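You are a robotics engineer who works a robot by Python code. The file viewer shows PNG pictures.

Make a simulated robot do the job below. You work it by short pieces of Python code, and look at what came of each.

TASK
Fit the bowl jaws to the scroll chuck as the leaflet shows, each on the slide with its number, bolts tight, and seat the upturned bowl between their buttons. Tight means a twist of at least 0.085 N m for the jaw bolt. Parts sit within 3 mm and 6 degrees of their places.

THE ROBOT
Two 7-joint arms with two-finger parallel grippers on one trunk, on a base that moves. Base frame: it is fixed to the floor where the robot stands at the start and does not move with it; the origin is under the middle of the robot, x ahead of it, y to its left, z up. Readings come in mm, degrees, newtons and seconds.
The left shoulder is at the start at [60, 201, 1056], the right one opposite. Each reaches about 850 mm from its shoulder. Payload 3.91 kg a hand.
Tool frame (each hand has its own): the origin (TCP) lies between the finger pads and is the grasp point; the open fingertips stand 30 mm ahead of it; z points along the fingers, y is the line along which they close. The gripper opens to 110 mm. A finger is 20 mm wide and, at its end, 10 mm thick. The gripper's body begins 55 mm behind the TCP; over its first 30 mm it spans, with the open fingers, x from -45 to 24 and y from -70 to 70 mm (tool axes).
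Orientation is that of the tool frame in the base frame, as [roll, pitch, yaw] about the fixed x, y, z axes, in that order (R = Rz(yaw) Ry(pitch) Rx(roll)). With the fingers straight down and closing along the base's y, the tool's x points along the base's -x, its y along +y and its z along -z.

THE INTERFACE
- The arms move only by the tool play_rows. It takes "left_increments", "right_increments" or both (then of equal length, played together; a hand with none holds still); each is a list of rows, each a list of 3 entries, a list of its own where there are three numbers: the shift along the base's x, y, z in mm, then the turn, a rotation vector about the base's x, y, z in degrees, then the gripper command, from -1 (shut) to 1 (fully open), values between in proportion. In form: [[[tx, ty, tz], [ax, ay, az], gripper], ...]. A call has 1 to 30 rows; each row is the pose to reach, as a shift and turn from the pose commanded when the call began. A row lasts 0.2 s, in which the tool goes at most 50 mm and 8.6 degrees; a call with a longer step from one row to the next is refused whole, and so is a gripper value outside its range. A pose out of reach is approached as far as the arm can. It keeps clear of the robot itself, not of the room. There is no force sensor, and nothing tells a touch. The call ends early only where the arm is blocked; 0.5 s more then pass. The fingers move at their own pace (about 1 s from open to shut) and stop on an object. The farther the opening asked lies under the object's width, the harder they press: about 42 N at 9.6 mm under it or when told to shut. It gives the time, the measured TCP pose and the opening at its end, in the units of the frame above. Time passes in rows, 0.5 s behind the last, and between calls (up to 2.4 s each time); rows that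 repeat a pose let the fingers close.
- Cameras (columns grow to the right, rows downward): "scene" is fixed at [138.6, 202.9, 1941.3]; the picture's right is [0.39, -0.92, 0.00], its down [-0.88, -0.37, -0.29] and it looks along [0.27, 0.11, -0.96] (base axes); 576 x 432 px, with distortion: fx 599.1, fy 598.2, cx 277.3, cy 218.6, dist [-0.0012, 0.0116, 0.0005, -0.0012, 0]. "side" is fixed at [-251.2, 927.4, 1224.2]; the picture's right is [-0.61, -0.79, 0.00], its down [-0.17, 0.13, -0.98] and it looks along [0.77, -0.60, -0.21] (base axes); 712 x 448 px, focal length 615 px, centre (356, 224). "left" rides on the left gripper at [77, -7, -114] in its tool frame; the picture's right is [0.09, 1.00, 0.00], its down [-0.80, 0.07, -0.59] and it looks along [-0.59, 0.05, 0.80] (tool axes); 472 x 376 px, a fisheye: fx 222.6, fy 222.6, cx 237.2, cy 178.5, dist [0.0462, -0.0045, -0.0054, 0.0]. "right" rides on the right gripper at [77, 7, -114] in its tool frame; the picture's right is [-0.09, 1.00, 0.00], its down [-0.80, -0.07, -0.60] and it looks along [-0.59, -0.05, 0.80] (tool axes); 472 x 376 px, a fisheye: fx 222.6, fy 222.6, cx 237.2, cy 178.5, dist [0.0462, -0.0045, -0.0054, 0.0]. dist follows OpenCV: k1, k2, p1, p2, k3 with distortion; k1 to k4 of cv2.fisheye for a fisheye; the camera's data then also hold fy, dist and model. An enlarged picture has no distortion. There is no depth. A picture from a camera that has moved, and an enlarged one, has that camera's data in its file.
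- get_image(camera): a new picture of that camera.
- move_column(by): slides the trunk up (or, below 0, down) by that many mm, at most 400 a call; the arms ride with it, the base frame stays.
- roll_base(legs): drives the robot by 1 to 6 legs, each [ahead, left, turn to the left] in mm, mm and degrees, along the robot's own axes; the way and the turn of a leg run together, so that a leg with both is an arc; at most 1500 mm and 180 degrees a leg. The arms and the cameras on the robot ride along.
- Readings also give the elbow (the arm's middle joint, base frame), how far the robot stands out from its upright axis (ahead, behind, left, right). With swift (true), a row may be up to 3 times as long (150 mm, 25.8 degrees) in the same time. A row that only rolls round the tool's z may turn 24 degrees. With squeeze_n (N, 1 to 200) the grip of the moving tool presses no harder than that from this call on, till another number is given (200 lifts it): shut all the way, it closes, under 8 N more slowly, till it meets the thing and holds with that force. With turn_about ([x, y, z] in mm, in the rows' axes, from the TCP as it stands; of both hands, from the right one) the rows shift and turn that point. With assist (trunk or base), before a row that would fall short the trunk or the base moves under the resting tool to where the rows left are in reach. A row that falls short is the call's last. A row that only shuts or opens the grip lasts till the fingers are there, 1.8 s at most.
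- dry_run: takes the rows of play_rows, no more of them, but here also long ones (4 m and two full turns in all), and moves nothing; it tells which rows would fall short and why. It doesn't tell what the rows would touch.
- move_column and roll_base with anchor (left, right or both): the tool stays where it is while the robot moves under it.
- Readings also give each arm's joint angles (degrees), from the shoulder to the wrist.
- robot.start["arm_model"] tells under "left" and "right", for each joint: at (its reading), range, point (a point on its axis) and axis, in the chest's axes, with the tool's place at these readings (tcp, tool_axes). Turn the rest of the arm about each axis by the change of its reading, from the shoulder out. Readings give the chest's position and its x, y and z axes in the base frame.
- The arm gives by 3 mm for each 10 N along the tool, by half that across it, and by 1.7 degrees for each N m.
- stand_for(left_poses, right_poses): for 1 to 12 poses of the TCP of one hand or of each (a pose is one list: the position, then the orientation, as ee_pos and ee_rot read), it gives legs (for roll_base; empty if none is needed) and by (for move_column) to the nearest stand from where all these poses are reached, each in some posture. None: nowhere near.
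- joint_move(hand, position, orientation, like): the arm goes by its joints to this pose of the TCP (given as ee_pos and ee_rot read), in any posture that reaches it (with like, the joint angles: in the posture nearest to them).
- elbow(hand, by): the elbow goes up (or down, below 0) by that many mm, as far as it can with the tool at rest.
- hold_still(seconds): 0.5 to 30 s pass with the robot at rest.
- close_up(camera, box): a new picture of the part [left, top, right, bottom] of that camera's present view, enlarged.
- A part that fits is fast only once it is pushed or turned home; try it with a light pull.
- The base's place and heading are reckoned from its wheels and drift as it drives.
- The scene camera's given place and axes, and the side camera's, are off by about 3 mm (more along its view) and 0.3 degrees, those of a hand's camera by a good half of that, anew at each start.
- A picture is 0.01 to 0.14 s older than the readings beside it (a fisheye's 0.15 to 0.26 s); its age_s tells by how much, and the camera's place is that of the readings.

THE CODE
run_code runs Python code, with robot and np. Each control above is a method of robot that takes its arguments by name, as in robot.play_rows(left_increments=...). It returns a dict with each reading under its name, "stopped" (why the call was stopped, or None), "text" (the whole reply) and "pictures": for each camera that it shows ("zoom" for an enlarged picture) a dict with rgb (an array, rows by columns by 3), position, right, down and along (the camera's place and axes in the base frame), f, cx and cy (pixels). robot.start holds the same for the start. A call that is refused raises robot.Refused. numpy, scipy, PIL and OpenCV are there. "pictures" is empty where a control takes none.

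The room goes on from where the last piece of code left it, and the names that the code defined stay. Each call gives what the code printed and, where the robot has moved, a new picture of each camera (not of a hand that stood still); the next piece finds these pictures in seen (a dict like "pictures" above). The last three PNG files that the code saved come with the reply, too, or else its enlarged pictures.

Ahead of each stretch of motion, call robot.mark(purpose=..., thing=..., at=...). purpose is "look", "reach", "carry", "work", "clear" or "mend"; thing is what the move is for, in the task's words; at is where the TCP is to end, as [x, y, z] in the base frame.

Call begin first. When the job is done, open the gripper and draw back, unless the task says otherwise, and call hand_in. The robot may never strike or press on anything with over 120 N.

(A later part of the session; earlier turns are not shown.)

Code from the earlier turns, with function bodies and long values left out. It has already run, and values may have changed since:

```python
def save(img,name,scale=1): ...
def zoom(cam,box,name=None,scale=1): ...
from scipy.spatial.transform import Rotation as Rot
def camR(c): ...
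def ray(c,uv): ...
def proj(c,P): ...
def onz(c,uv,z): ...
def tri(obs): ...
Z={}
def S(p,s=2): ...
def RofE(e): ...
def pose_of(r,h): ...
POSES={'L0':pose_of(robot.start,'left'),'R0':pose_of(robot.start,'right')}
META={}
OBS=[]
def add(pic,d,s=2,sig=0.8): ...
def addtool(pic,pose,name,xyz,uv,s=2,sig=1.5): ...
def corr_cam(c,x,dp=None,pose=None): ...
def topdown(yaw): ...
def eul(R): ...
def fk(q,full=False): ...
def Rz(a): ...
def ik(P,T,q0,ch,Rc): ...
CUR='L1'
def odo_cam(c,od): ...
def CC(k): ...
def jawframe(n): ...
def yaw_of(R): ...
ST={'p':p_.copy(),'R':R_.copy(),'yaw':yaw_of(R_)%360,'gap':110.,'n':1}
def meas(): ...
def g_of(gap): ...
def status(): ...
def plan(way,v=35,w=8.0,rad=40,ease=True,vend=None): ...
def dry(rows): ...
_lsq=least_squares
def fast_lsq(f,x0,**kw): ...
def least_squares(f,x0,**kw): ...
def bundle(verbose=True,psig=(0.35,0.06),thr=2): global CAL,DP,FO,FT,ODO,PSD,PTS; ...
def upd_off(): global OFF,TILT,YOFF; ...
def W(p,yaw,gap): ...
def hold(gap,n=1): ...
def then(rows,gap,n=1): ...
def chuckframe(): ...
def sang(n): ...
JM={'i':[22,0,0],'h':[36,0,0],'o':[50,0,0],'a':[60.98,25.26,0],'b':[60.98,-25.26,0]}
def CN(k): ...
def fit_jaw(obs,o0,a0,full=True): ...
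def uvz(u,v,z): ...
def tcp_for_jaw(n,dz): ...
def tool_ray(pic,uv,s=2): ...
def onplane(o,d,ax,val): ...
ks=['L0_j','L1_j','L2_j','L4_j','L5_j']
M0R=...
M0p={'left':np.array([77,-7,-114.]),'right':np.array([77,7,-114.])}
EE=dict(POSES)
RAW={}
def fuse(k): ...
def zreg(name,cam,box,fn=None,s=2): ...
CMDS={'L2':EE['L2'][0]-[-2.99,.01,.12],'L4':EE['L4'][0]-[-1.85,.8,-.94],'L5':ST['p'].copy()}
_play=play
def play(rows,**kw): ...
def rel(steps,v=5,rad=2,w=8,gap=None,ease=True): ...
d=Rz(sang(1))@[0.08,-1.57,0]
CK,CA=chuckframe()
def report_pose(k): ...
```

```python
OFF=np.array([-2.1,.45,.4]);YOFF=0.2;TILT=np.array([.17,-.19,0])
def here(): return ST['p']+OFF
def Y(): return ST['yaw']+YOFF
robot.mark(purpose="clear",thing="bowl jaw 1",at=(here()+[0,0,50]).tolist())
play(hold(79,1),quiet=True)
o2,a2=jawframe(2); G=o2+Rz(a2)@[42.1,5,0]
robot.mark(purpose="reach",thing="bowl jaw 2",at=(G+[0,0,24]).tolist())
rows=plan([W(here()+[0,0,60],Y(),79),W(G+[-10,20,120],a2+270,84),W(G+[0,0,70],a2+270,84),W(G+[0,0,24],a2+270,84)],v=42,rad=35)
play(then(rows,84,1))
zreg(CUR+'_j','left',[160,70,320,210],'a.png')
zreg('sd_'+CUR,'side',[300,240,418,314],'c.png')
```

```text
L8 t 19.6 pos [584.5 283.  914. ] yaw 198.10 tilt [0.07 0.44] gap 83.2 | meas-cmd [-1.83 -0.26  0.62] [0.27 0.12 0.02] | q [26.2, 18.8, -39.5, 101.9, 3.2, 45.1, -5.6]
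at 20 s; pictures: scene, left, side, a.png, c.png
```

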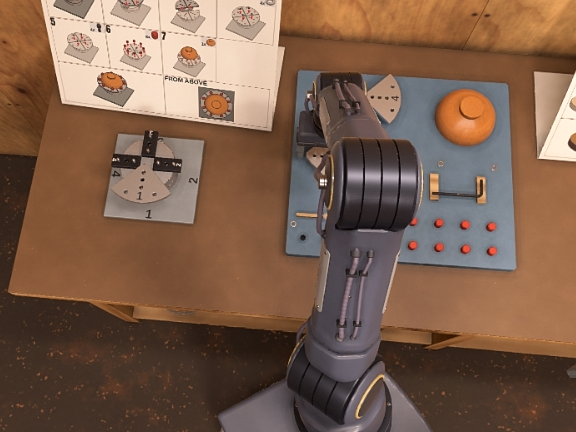

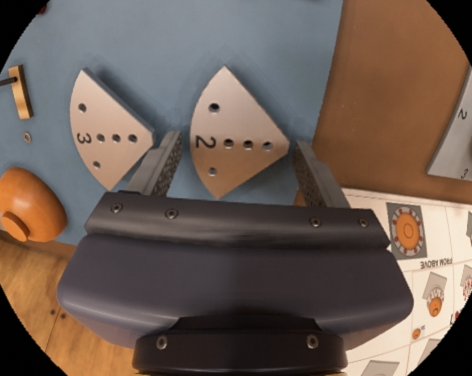

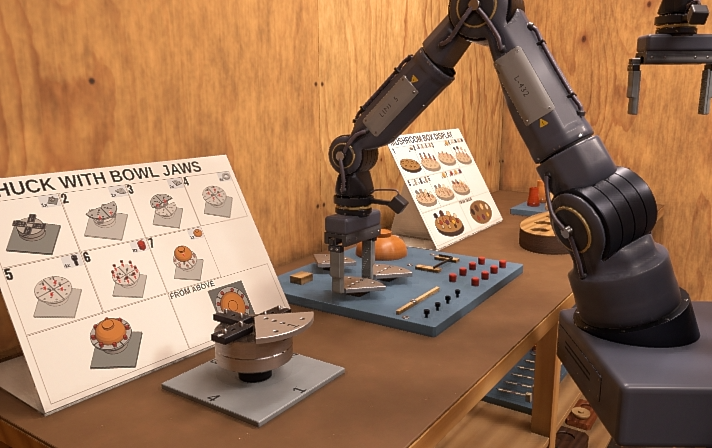

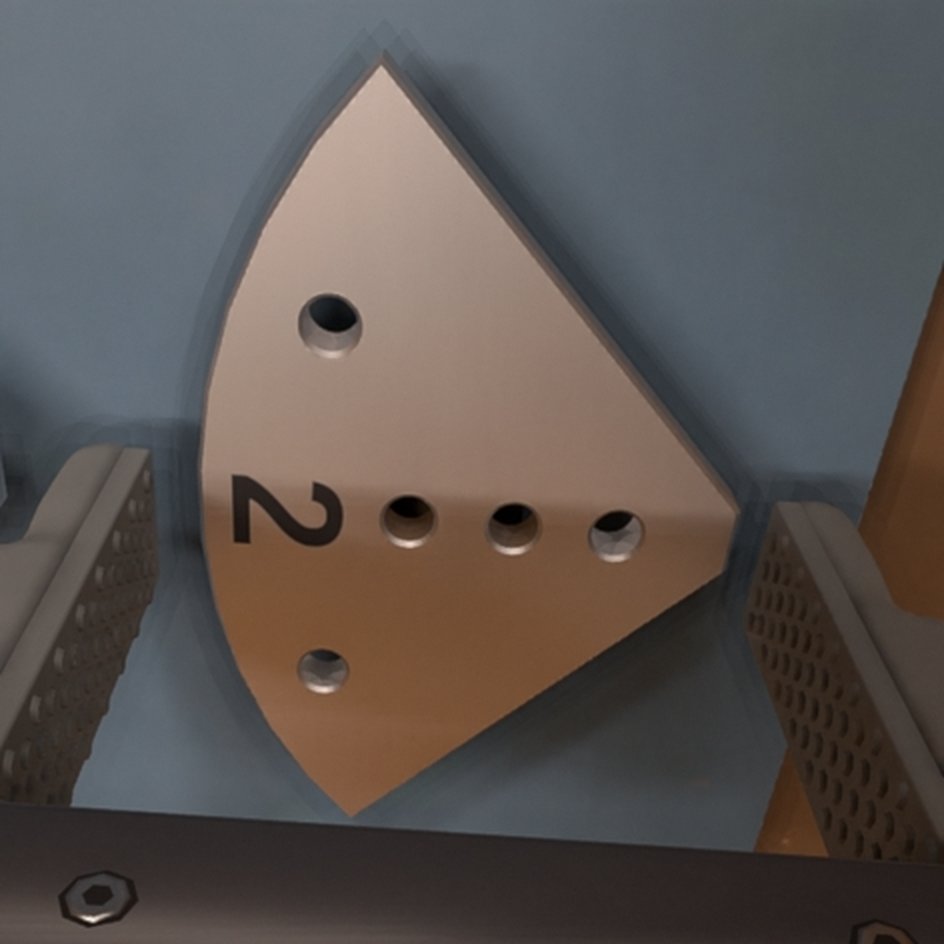

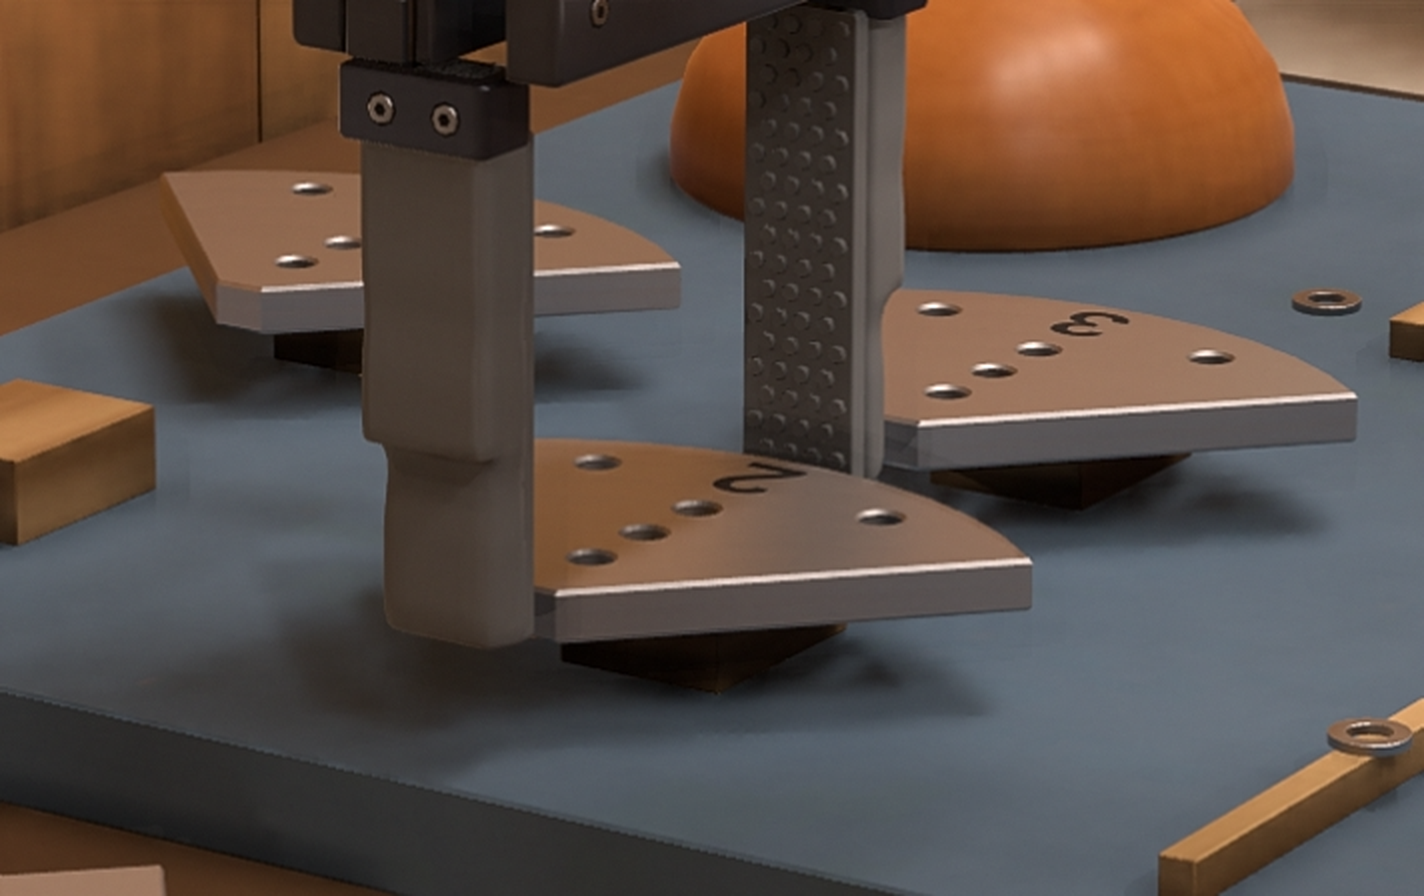

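```python
add('L8_j',{'j2i':(616,536),'j2h':(513,528),'j2o':(409,521),'j2a':(323,671),'j2b':(330,325)},sig=.6)
bundle(False,psig=(.6,.08)); report_pose('L8'); print(DP['L8'])
def jaw_in_hand(pic,d):
    p,R=POSES[META[pic][1]]; a0=yaw_of(R)+90
    x,e=fit_jaw([(pic,d)],p+R@[0,42,24],a0)
    JH=R.T@(x[:3]-p); JA=(x[3]-yaw_of(R))%360; print('jaw origin in tool',JH,'angle',JA,'tilt',x[4:],'err',e); return JH,JA
jaw_in_hand('L8_j',{'i':(616,536),'h':(513,528),'o':(409,521),'a':(323,671),'b':(330,325)})
play(hold(0,1))
zreg(CUR+'_j','left',[190,90,300,200],'a.png')
```

```text
L8 true [584.81 283.31 914.09] true-cmd [-1.51  0.04  0.72] true-ee [0.31 0.31 0.09]
[-0.27  0.11 -0.32 -0.    0.    0.  ]
jaw origin in tool [ 5.75 42.44 24.07] angle 90.23292949139957 tilt [ 0.08 -0.16] err 0.22671331957326402
L9 t 20.8 pos [586.  282.7 913.7] yaw 198.10 tilt [0.06 0.13] gap 71.1 | meas-cmd [-0.33 -0.56  0.32] [-0.04  0.13  0.01] | q [26.7, 19.0, -39.2, 101.6, 3.7, 45.5, -6.2]
at 21 s; pictures: scene, left, side, a.png
```

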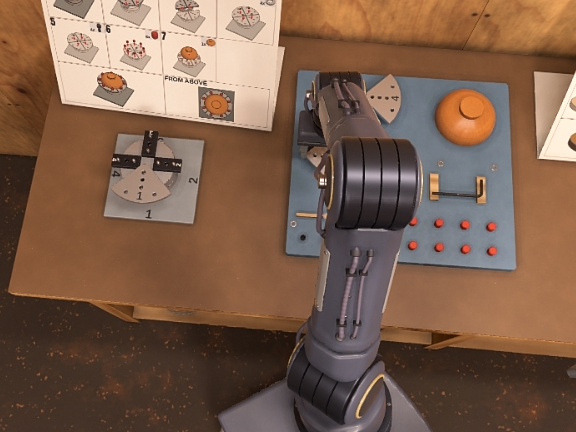

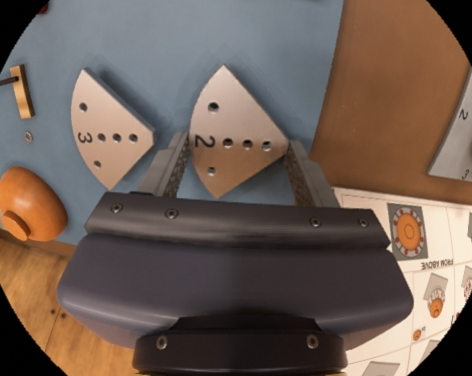

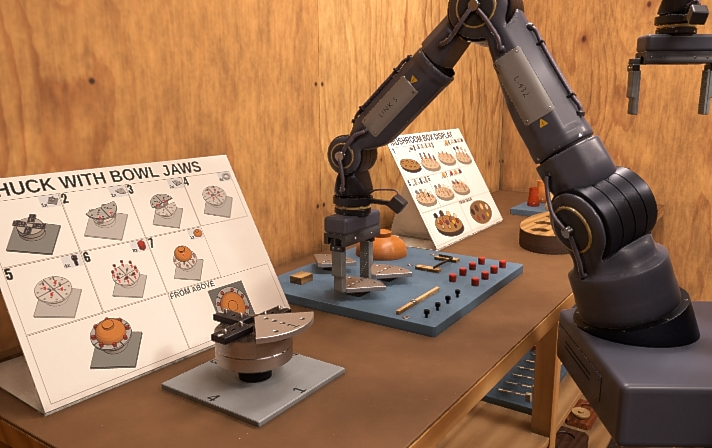

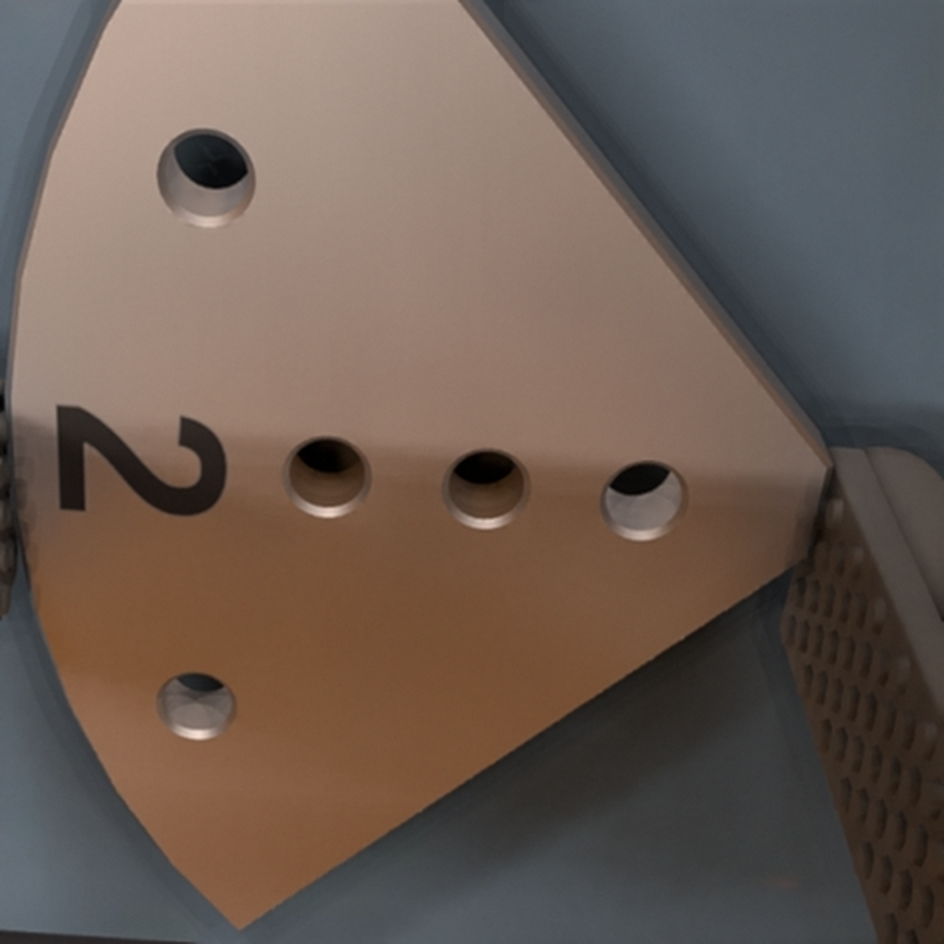

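```python
JH,JA=jaw_in_hand('L9_j',{'i':(644,500),'h':(486,489),'o':(327,477),'a':(196,706),'b':(206,177)})
def tcp_for_jaw(n,dz):
    yw=sang(n)-JA; yw=(yw-60)%360+60
    return CK+[0,0,7.8+dz]-topdown(yw)@JH,yw
def shut(rows): return [(p,R,0) for p,R,g in rows]
P,yw=tcp_for_jaw(2,11);print(P,yw)
robot.mark(purpose="carry",thing="bowl jaw 2",at=(P-[0,0,11]).tolist())
rows=shut(plan([W(here()+[-5,0,90],Y(),0),W(P+[0,0,40],yw,0),W(P,yw,0)],v=42,rad=45))
play(then(rows,0,1))
zreg(CUR+'_j','left',[190,60,365,200],'a.png')
zreg('sd_'+CUR,'side',[203,280,321,354],'c.png')
```

```text
jaw origin in tool [ 6.16 41.86 24.  ] angle 90.21865974697434 tilt [ 0.   -0.07] err 0.23771653433013284
[445.77 532.34 976.36] 197.27457092067374
L10 t 23.7 pos [445.2 533.5 977. ] yaw 197.00 tilt [0.16 0.15] gap 71.1 | meas-cmd [-2.67  1.61  1.04] [-0.02  0.03 -0.07] | q [62.8, 19.8, -50.9, 85.2, 24.6, 64.0, -59.6]
at 24 s; pictures: scene, left, side, a.png, c.png
```

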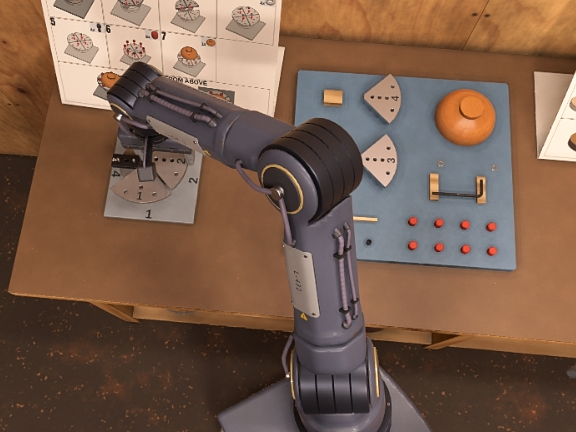

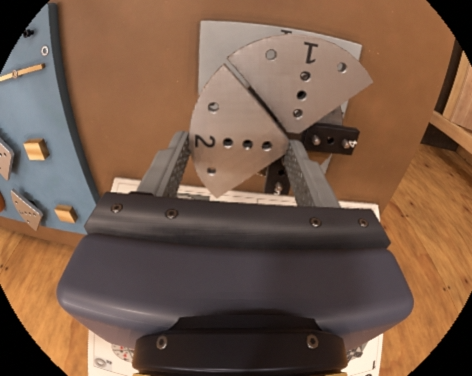

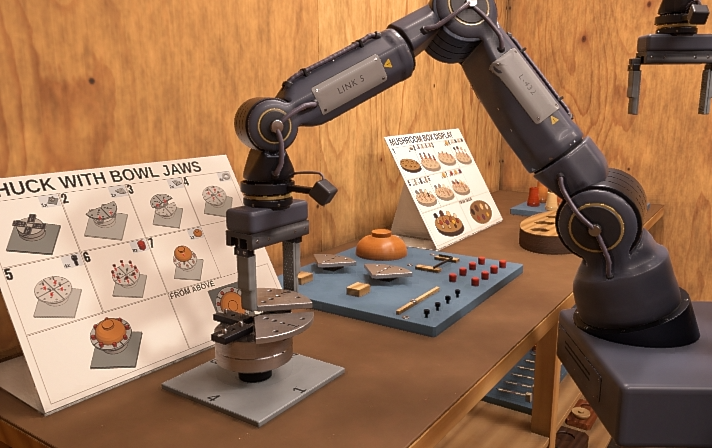

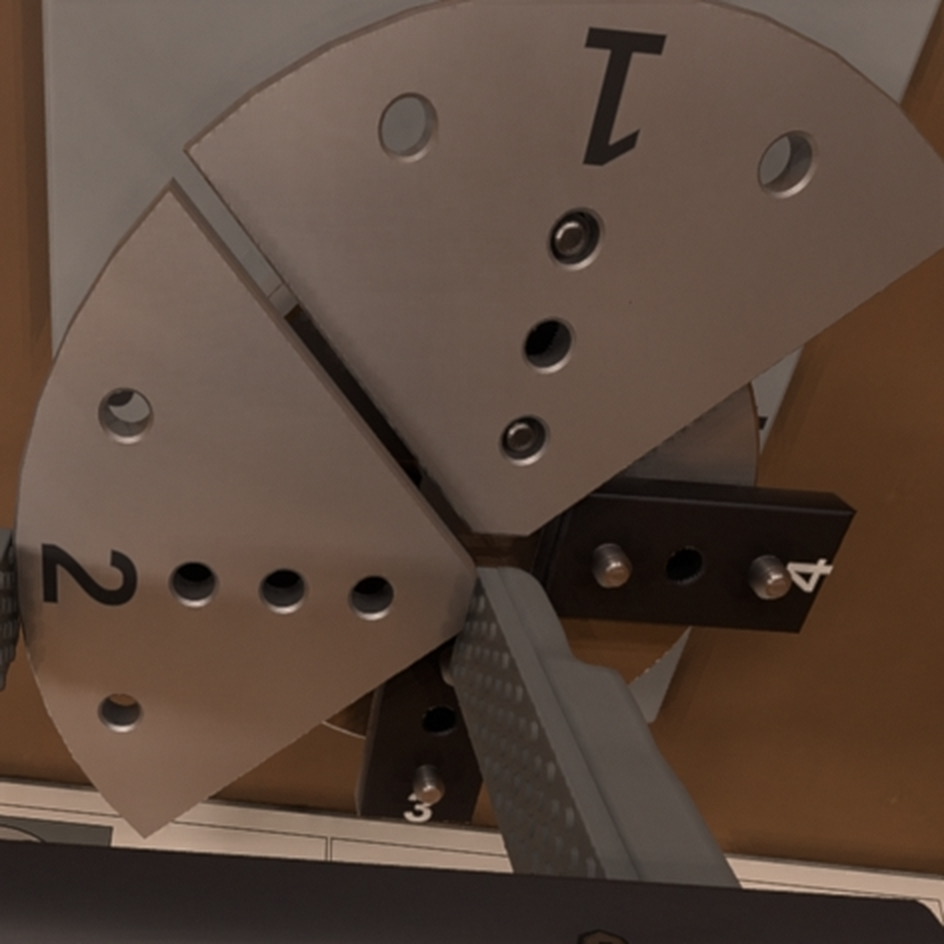

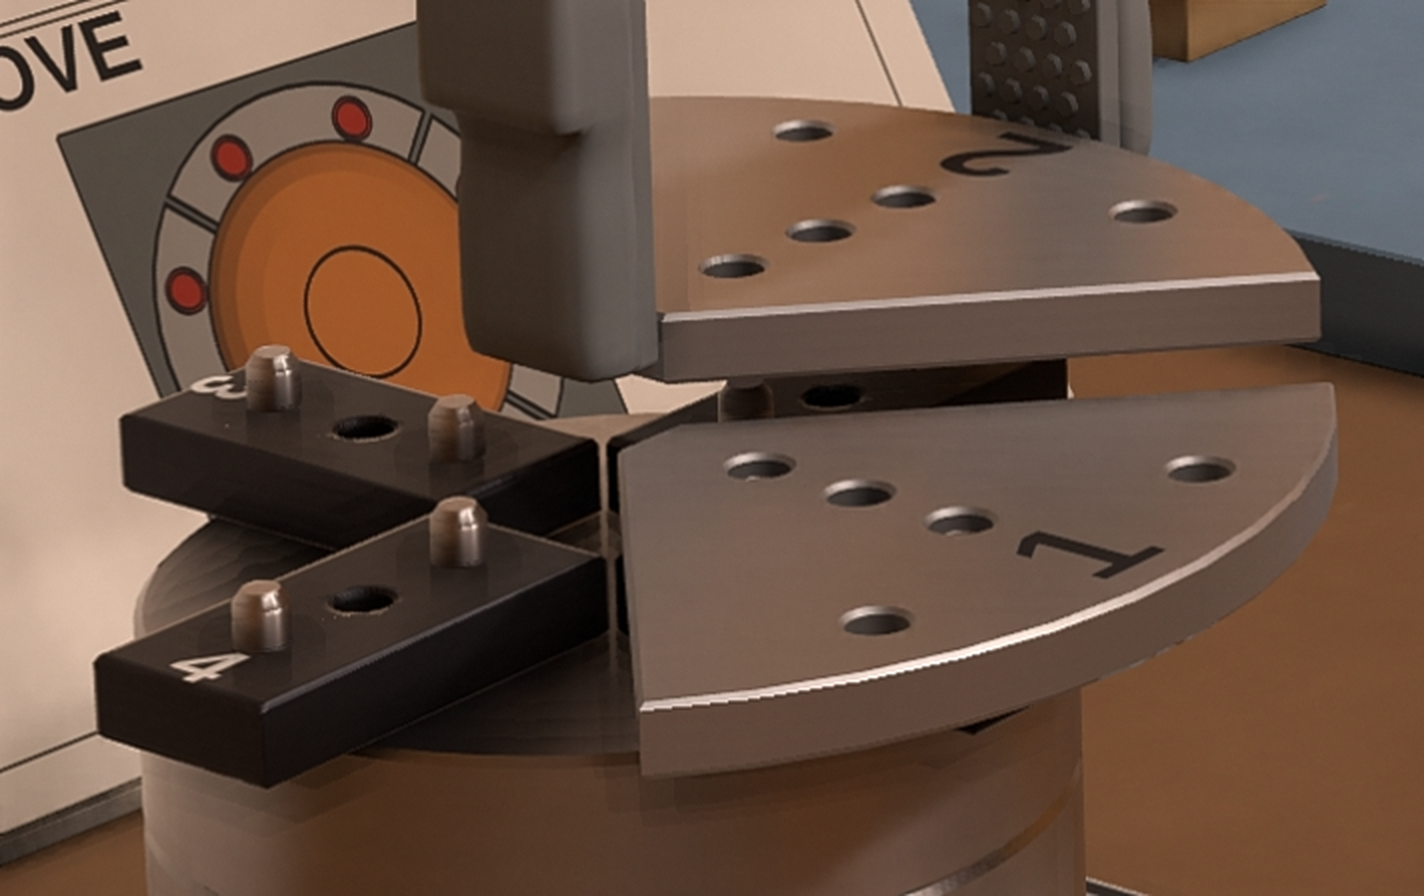

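```python
OBS[:]=[(o[0],'A6'+o[1][2:],o[2],o[3]) if isinstance(o[1],str) and o[1].startswith('J1') else o for o in OBS]
add('L10_j',{'p4o':(774,582),'p4h':(684,565),'p4i':(614,570),'p3h':(439,719),'p3o':(429,793),'J1i':(524,440),'J1h':(549,344),'J1o':(576,238),'J1a':(408,126),'J1b':(788,163),'A10i':(371,597),'A10h':(283,590),'A10o':(193,584),'A10a':(120,712),'A10b':(125,414)},sig=.7)
add('sd_L10',{'J1i':(759,465),'J1h':(859,492),'J1o':(960,520),'J1b':(876,620),'J1a':(1200,469),'A10i':(733,266),'A10h':(820,231),'A10o':(904,197),'A10a':(803,131),'A10b':(1143,211)},sig=.6)
def B(v=False): 
    global CK,CA
    bundle(v,psig=(.6,.08));CK,CA=chuckframe()
B(True);print(CK,CA)
def jaw_err(pre,n):
    ks=[k for k in 'ihoab' if pre+k in PTS]
    Q=np.array([Rz(-sang(n))@(PTS[pre+k]-CK) for k in ks]);M=np.array([JM[k] for k in ks],float)
    s=_lsq(lambda x:((M-[36,0,0])@Rz(x[3]).T+[36,0,0]+x[:3]-Q).ravel(),np.zeros(4)); print(pre,'offset at bolt hole, yaw',s.x,'z',Q[:,2]);return s.x
e=jaw_err('A10',2);jaw_err('J1',1);report_pose('L10')
```

```text
cost 69.52084083123714 741
scene [ 1.88 -1.96  7.66  0.49 -0.14  0.07] [1.9  1.76 1.15 0.09 0.1  0.07]
side [-1.84  1.98 -1.27 -0.12 -0.07 -0.14] [1.34 0.74 1.25 0.04 0.08 0.05]
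left [-0.91  0.41 -2.96 -0.1  -0.    0.02] [0.35 0.33 0.44 0.08 0.08 0.05]
right [ 1.62  0.37  2.01  0.05  0.06 -0.09] [1.19 1.27 1.11 0.13 0.12 0.1 ]
  L0 [-0.5  -0.29 -0.23  0.03  0.02 -0.   -0.14  0.13]
  L1 [ 0.14 -0.31 -0.32 -0.05  0.03 -0.04 -0.    0.  ]
  L10 [ 0.32  0.09  0.43  0.05 -0.   -0.06  0.    0.  ]
  L2 [ 0.53  0.36 -0.12  0.   -0.03  0.05 -0.29  0.04]
  L5 [-0.36  0.46  0.54  0.07  0.02  0.05 -0.26 -0.01]
  L6 [-0.29 -0.86  0.02 -0.01 -0.01 -0.06 -0.    0.  ]
  L8 [-0.3   0.11 -0.35 -0.    0.    0.    0.    0.  ]
  R0 [ 0.32  0.27  0.22 -0.01 -0.01 -0.02  0.03 -0.01]
FT [ 9.79  1.01 29.98] ODO [-0.38  0.71 -0.37] [0.86 0.98 0.08]
  big L2_j ('T', 'L2', 'c', (-1, 1, 42.3)) [-1.24 -2.06]
[427.37 570.34 933.52] 17.514891044034364
A10 offset at bolt hole, yaw [-0.7   0.31 19.29 -0.42] z [19.25 19.29 19.22 19.3  19.38]
J1 offset at bolt hole, yaw [ 0.51 -0.28  7.91 -0.35] z [7.9  7.96 7.91 7.84 7.95]
L10 true [445.28 532.92 977.74] true-cmd [-2.59  1.03  1.78] true-ee [ 0.08 -0.58  0.74]
at 24 s; pictures: none, as the robot has not moved
```

```python
d=Rz(sang(2))@[0.7,-0.3,0]
play(rel([(d+[0,0,-3],0.35),(d+[0,0,-14.2],0.35)],v=2.5))
zreg(CUR+'_j','left',[190,60,365,200],'a.png')
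zreg('sd_'+CUR,'side',[203,280,321,354],'c.png')
```

```text
L11 t 25.6 pos [445.4 531.9 965.6] yaw 197.50 tilt [0.1  0.03] gap 71.1 | meas-cmd [-2.39  0.77  3.84] [-0.14  0.09  0.08] | q [63.5, 21.0, -50.4, 85.9, 25.6, 62.6, -59.8]
at 26 s; pictures: scene, left, side, a.png, c.png
```

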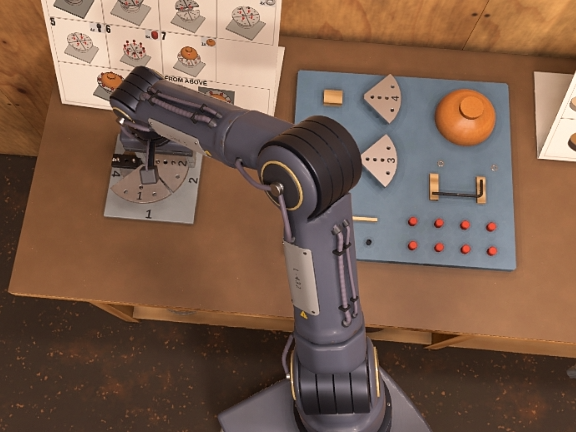

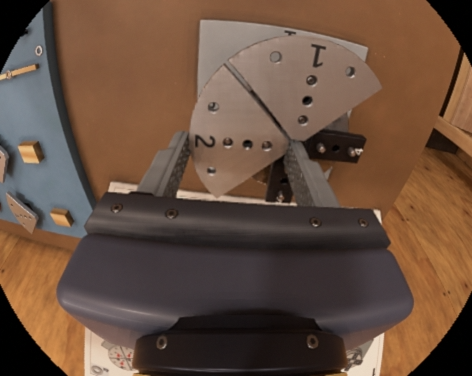

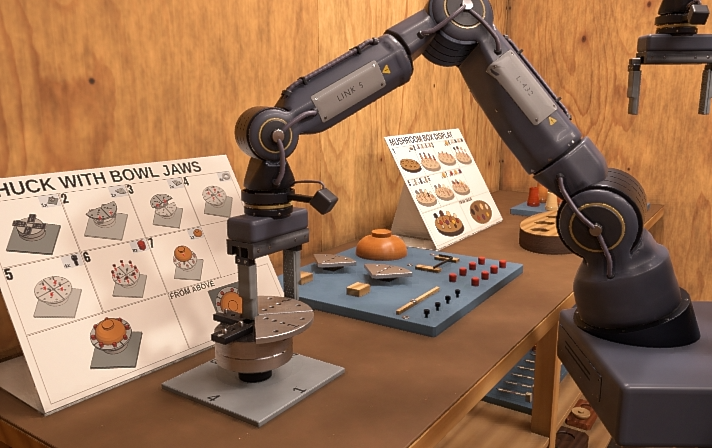

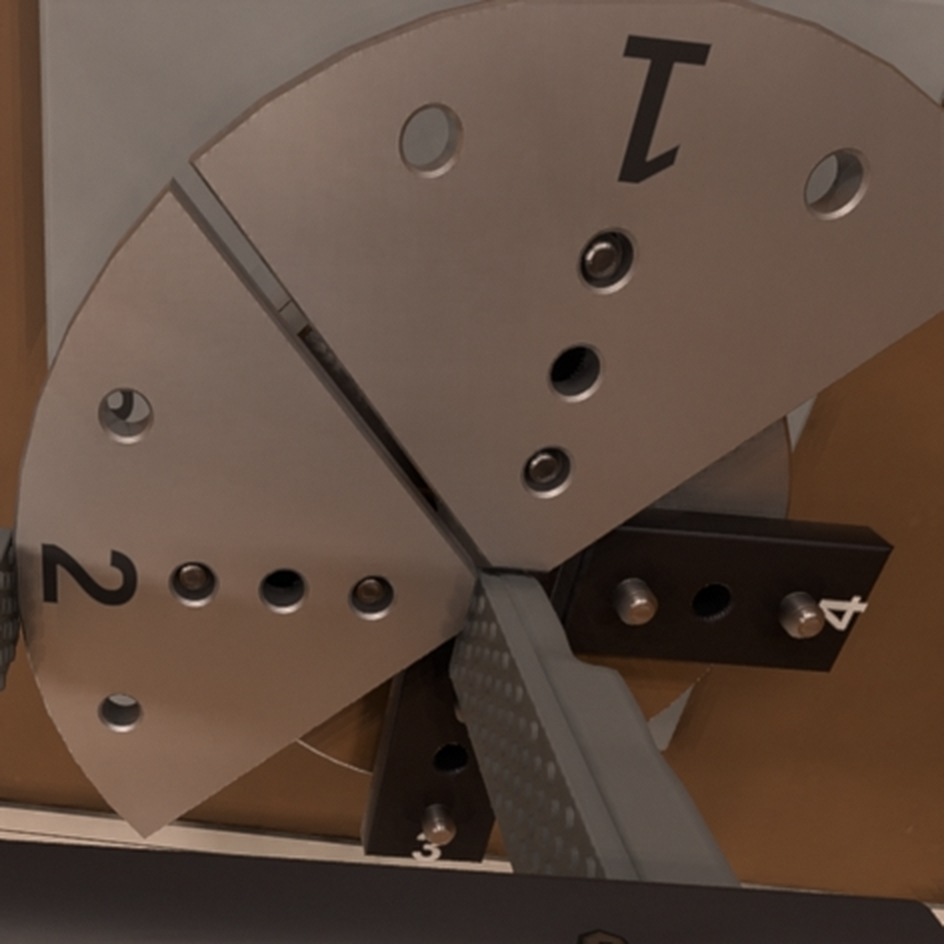

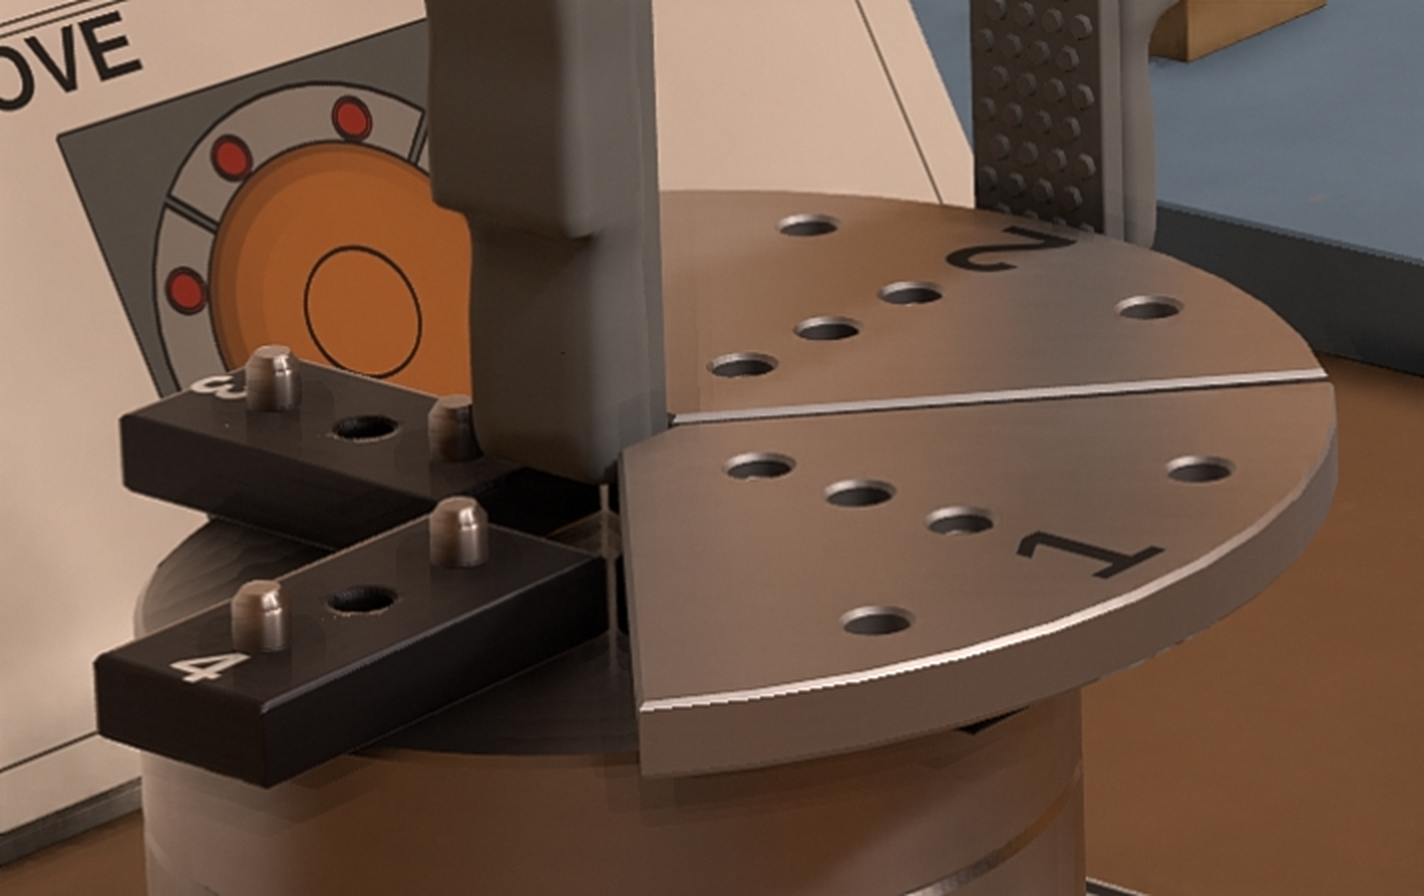

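```python
add('L11_j',{'p4o':(808,621),'p4h':(713,601),'p4i':(641,608),'p3h':(451,757),'p3o':(439,831),'J1i':(547,472),'J1h':(576,372),'J1o':(607,261),'J1a':(431,140),'J1b':(836,183),'A11i':(371,597),'A11h':(283,590),'A11o':(193,584),'A11a':(120,712),'A11b':(125,414)},sig=.7)
add('sd_L11',{'A11i':(742,364),'A11h':(827,328),'A11o':(910,293),'A11a':(808,225),'A11b':(1149,307)},sig=.6)
B();jaw_err('A11',2);report_pose('L11')
def release(up,gap):
    p=ST['p']+[0,0,up]
    play([(p,ST['R'],0),(p,ST['R'],gap)],quiet=True)
robot.mark(purpose="clear",thing="bowl jaw 2",at=(here()+[0,0,50]).tolist())
release(2.2,78)
o3,a3=jawframe(3); G=o3+Rz(a3)@[42.1,4.2,0]
robot.mark(purpose="reach",thing="bowl jaw 3",at=(G+[0,0,24]).tolist())
rows=plan([W(here()+[0,0,60],Y(),78),W(G+[-10,30,110],a3+270,84),W(G+[0,0,70],a3+270,84),W(G+[0,0,24],a3+270,84)],v=42,rad=35)
play(then(rows,84,1))
zreg(CUR+'_j','left',[160,70,320,210],'a.png')
zreg('sd_'+CUR,'side',[203,280,321,354],'c.png')
```

```text
A11 offset at bolt hole, yaw [0.07 0.36 7.72 0.12] z [7.76 7.73 7.62 7.71 7.75]
L11 true [445.48 532.17 966.21] true-cmd [-2.32  1.03  4.45] true-ee [0.08 0.27 0.61]
L13 t 30.0 pos [615.8 187.4 914.2] yaw 198.10 tilt [0.03 0.22] gap 84.2 | meas-cmd [-1.16 -1.06  0.83] [0.05 0.16 0.  ] | q [16.2, 22.2, -35.0, 100.5, -1.3, 45.8, 11.8]
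at 30 s; pictures: scene, left, side, a.png, c.png
```

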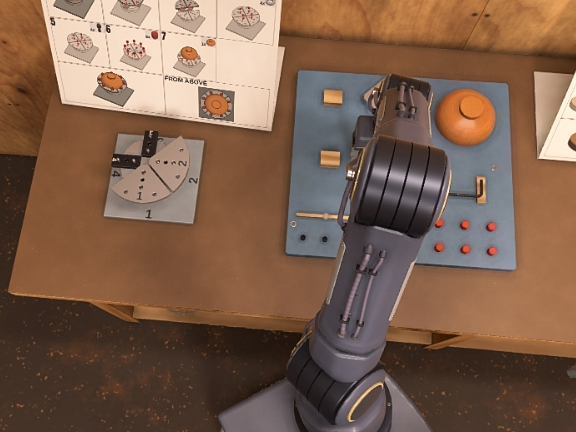

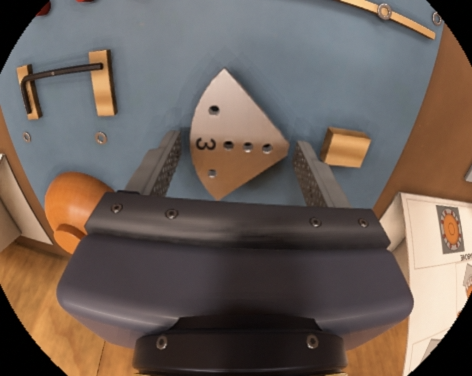

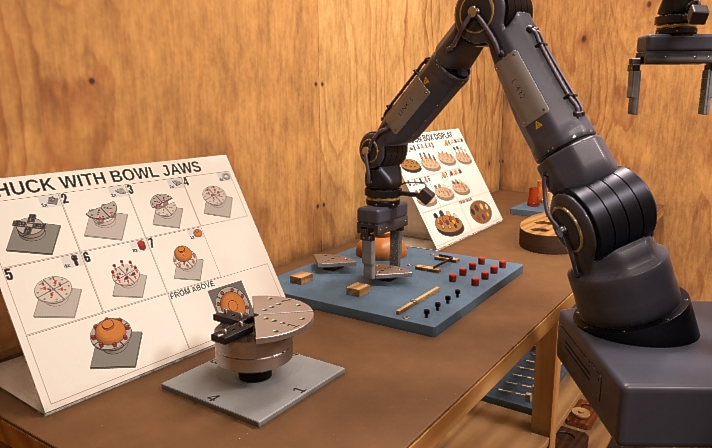

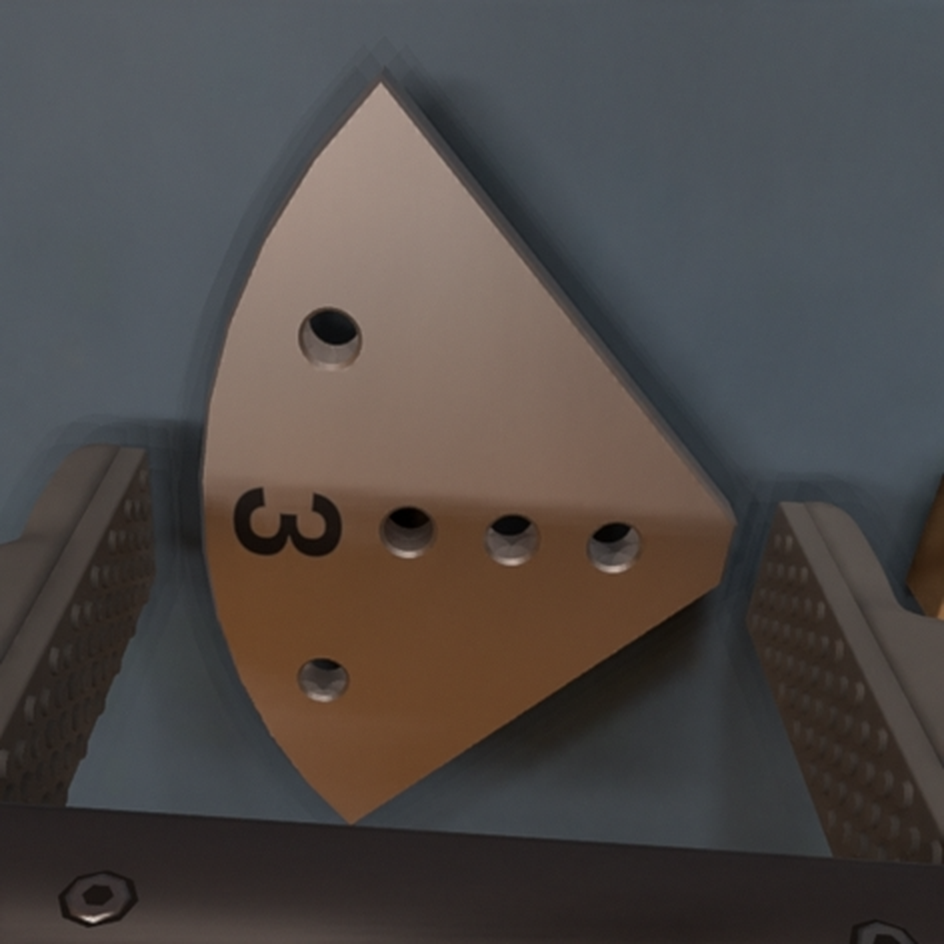

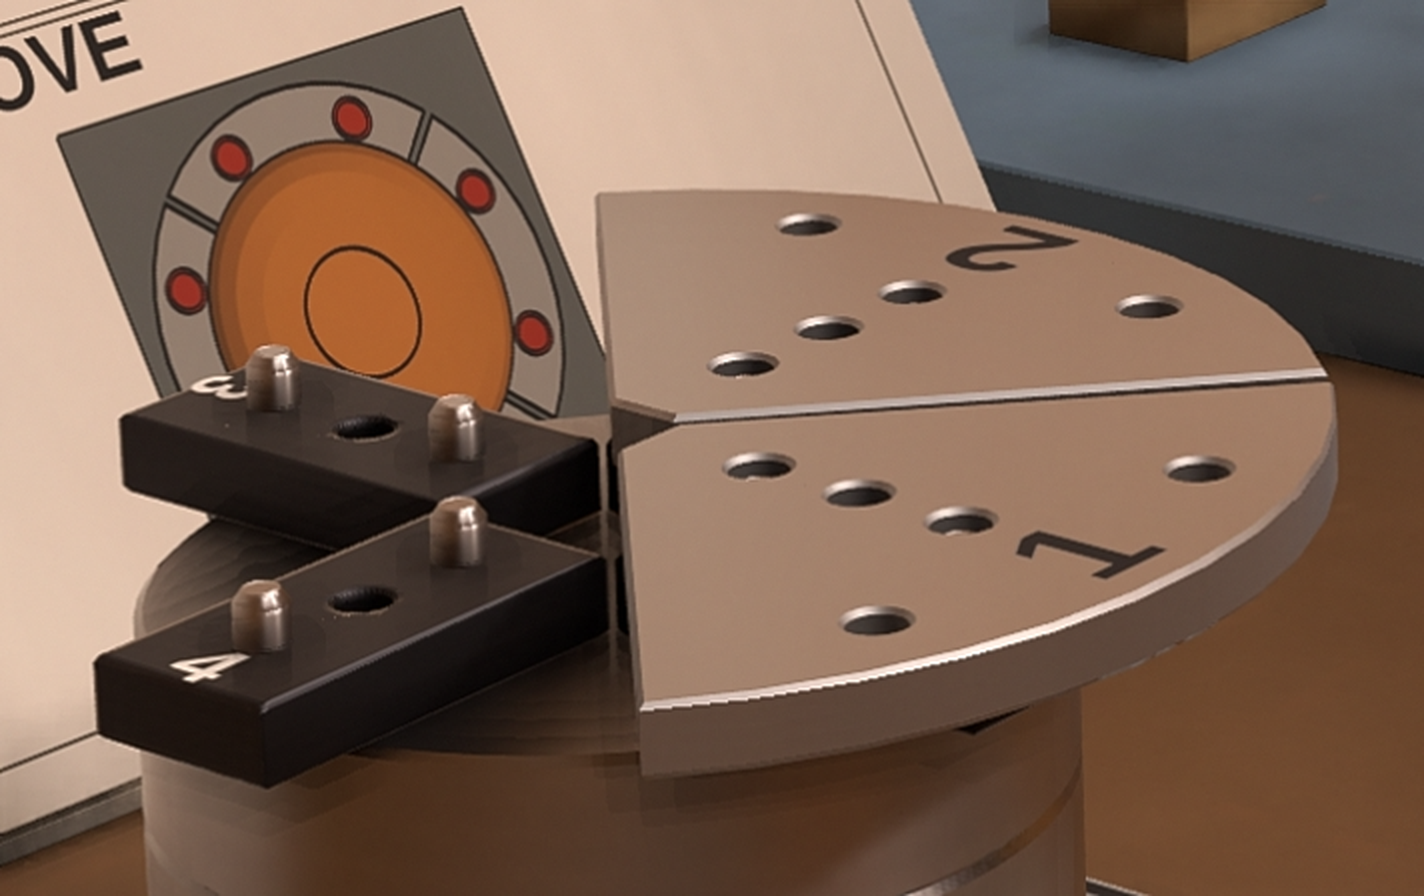

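```python
zreg(CUR+'_w','left',[15,95,125,180],'b.png')
zreg(CUR+'_w2','left',[365,0,455,60],'c.png')
add('L13_j',{'j3i':(614,547),'j3h':(512,539),'j3o':(408,532),'j3a':(323,680),'j3b':(330,338)},sig=.6)
add('sd_L13',{'J2i':(743,364),'J2h':(828,328),'J2o':(912,292),'J2a':(808,225),'J2b':(1149,306)},sig=.6)
jaw_in_hand('L13_j',{'i':(614,547),'h':(512,539),'o':(408,532),'a':(323,680),'b':(330,338)})
play(hold(0,1))
zreg(CUR+'_j','left',[190,90,300,200],'a.png')
```

```text
jaw origin in tool [ 4.12 42.36 23.87] angle 90.22635103382353 tilt [ 0.1  -0.18] err 0.30620752210109003
L14 t 31.3 pos [615.1 189.7 915.3] yaw 198.10 tilt [-0.19 -0.06] gap 71.0 | meas-cmd [-1.86  1.24  1.93] [-0.23  0.38  0.  ] | q [16.4, 22.4, -35.0, 100.1, -1.2, 46.3, 11.6]
at 31 s; pictures: scene, left, side, b.png, c.png, a.png
```

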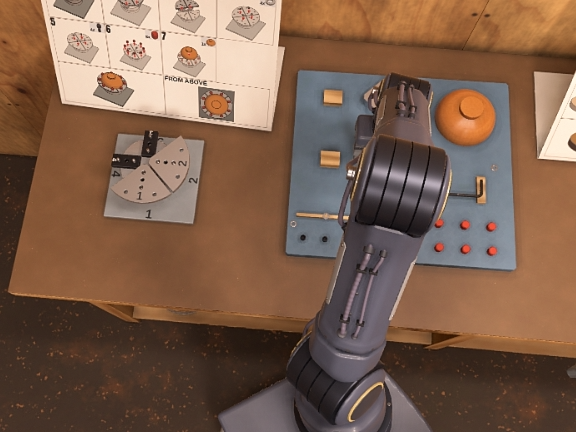

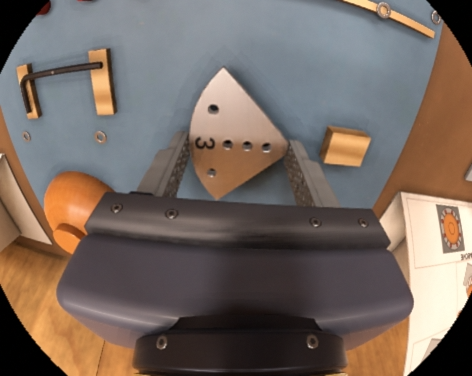

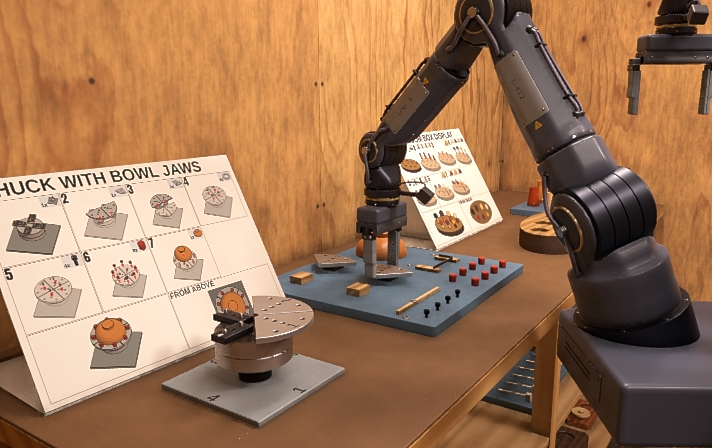

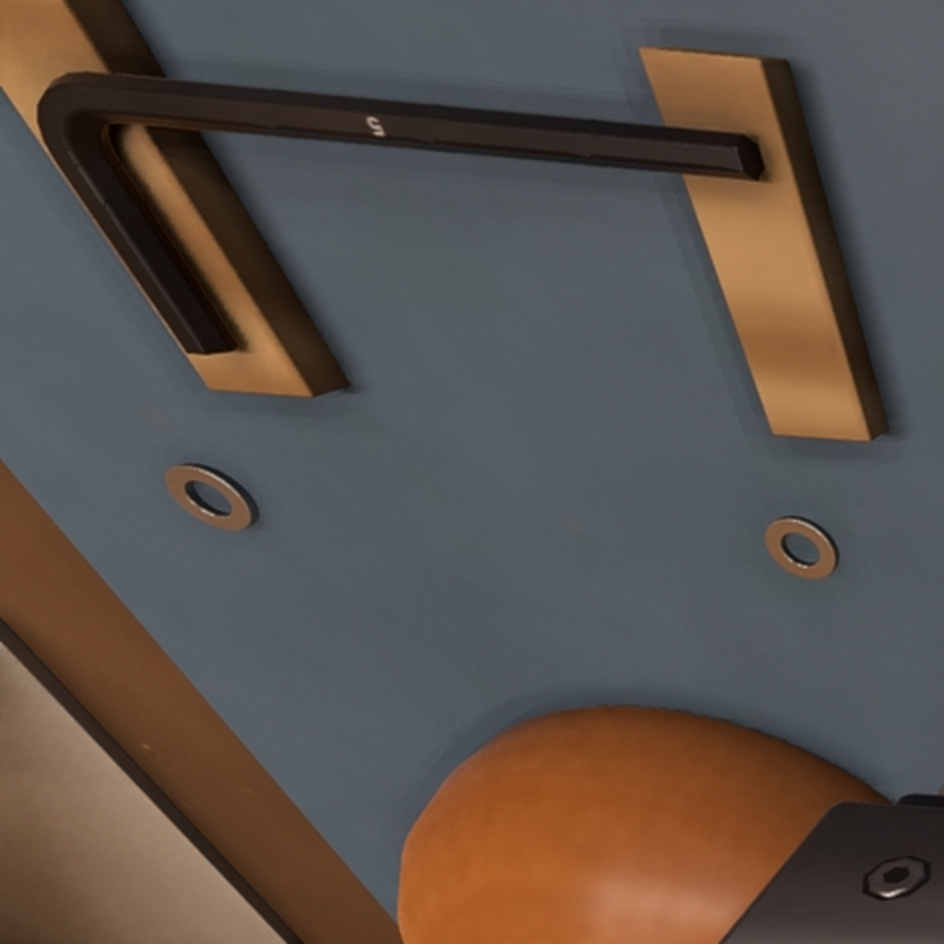

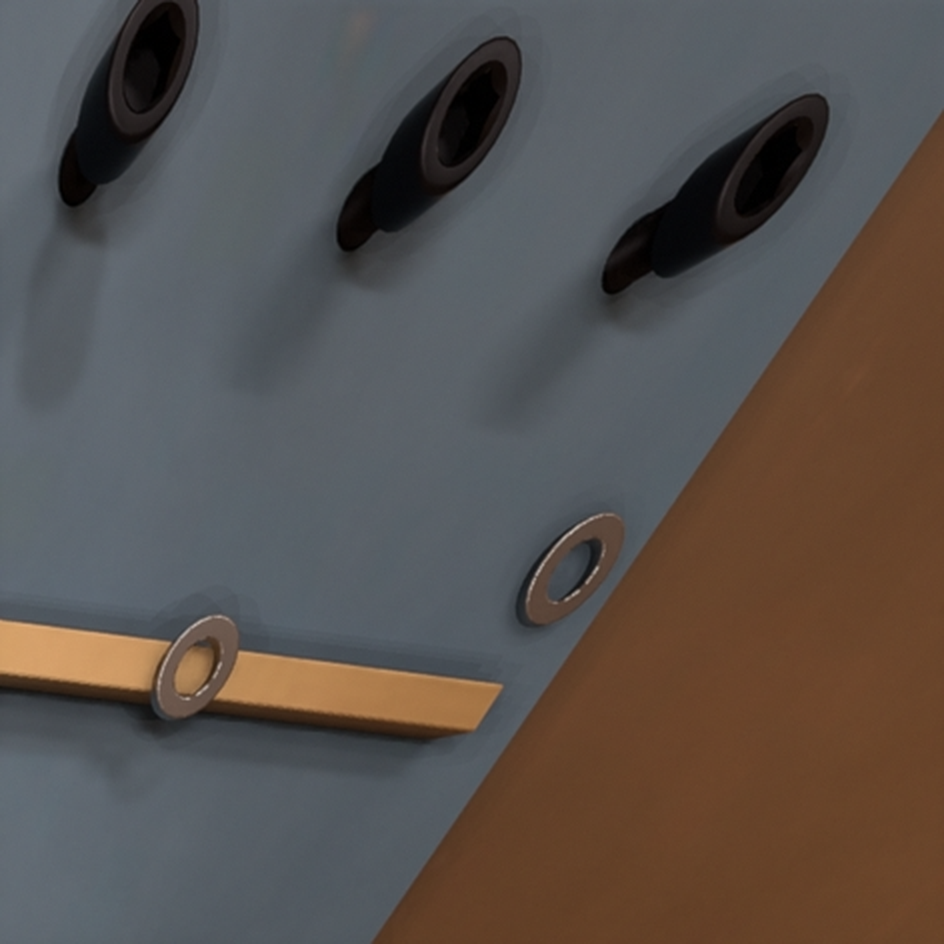

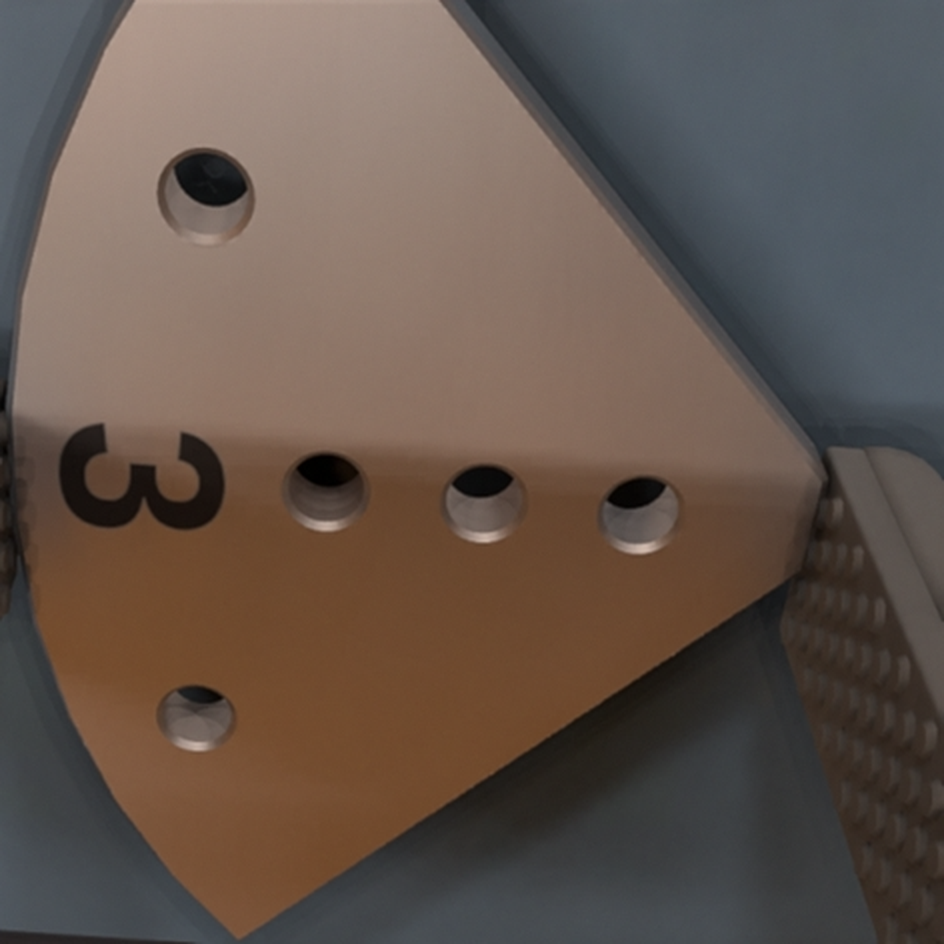

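```python
add('L13_w',{'wC':(800,548),'wD':(209,497)},sig=.8); add('L13_w2',{'wA':(574,569),'wB':(197,666),'b1':(772,170),'b2':(472,113)},sig=1.2)
B();report_pose('L13')
JH,JA=jaw_in_hand('L14_j',{'i':(641,514),'h':(484,503),'o':(326,492),'a':(197,718),'b':(206,196)})
h0=here();y0=Y()
OFF_CH=np.array([-2.35,.9,1.4]);OFF=OFF_CH.copy();YOFF=0.05;TILT=np.array([.1,-.12,0])
P,yw=tcp_for_jaw(3,11);print(P,yw)
robot.mark(purpose="carry",thing="bowl jaw 3",at=(P-[0,0,11]).tolist())
rows=shut(plan([W(h0+[-3,0,100],y0,0),W(P+[-5,-5,50],yw,0),W(P,yw,0)],v=42,rad=45))
dry(rows)
play(then(rows,0,1))
zreg(CUR+'_j','left',[190,60,365,200],'a.png')
zreg('sd_'+CUR,'side',[190,275,308,349],'c.png')
```

```text
L13 true [615.03 188.44 913.8 ] true-cmd [-1.94 -0.03  0.43] true-ee [-0.77  1.04 -0.4 ]
jaw origin in tool [ 4.6  41.86 24.43] angle 90.33230956902358 tilt [ 0.02 -0.03] err 0.3875018744958254
[466.06 587.03 976.69] 287.1943880589372
17 every row is in reach
L15 t 35.2 pos [465.8 584.7 977.5] yaw 287.00 tilt [0.04 0.22] gap 71.0 | meas-cmd [-2.61 -1.43  2.21] [ 0.12  0.08 -0.14] | q [69.6, 31.2, -55.0, 69.6, 35.4, 73.6, 26.2]
at 35 s; pictures: scene, left, side, a.png, c.png
```

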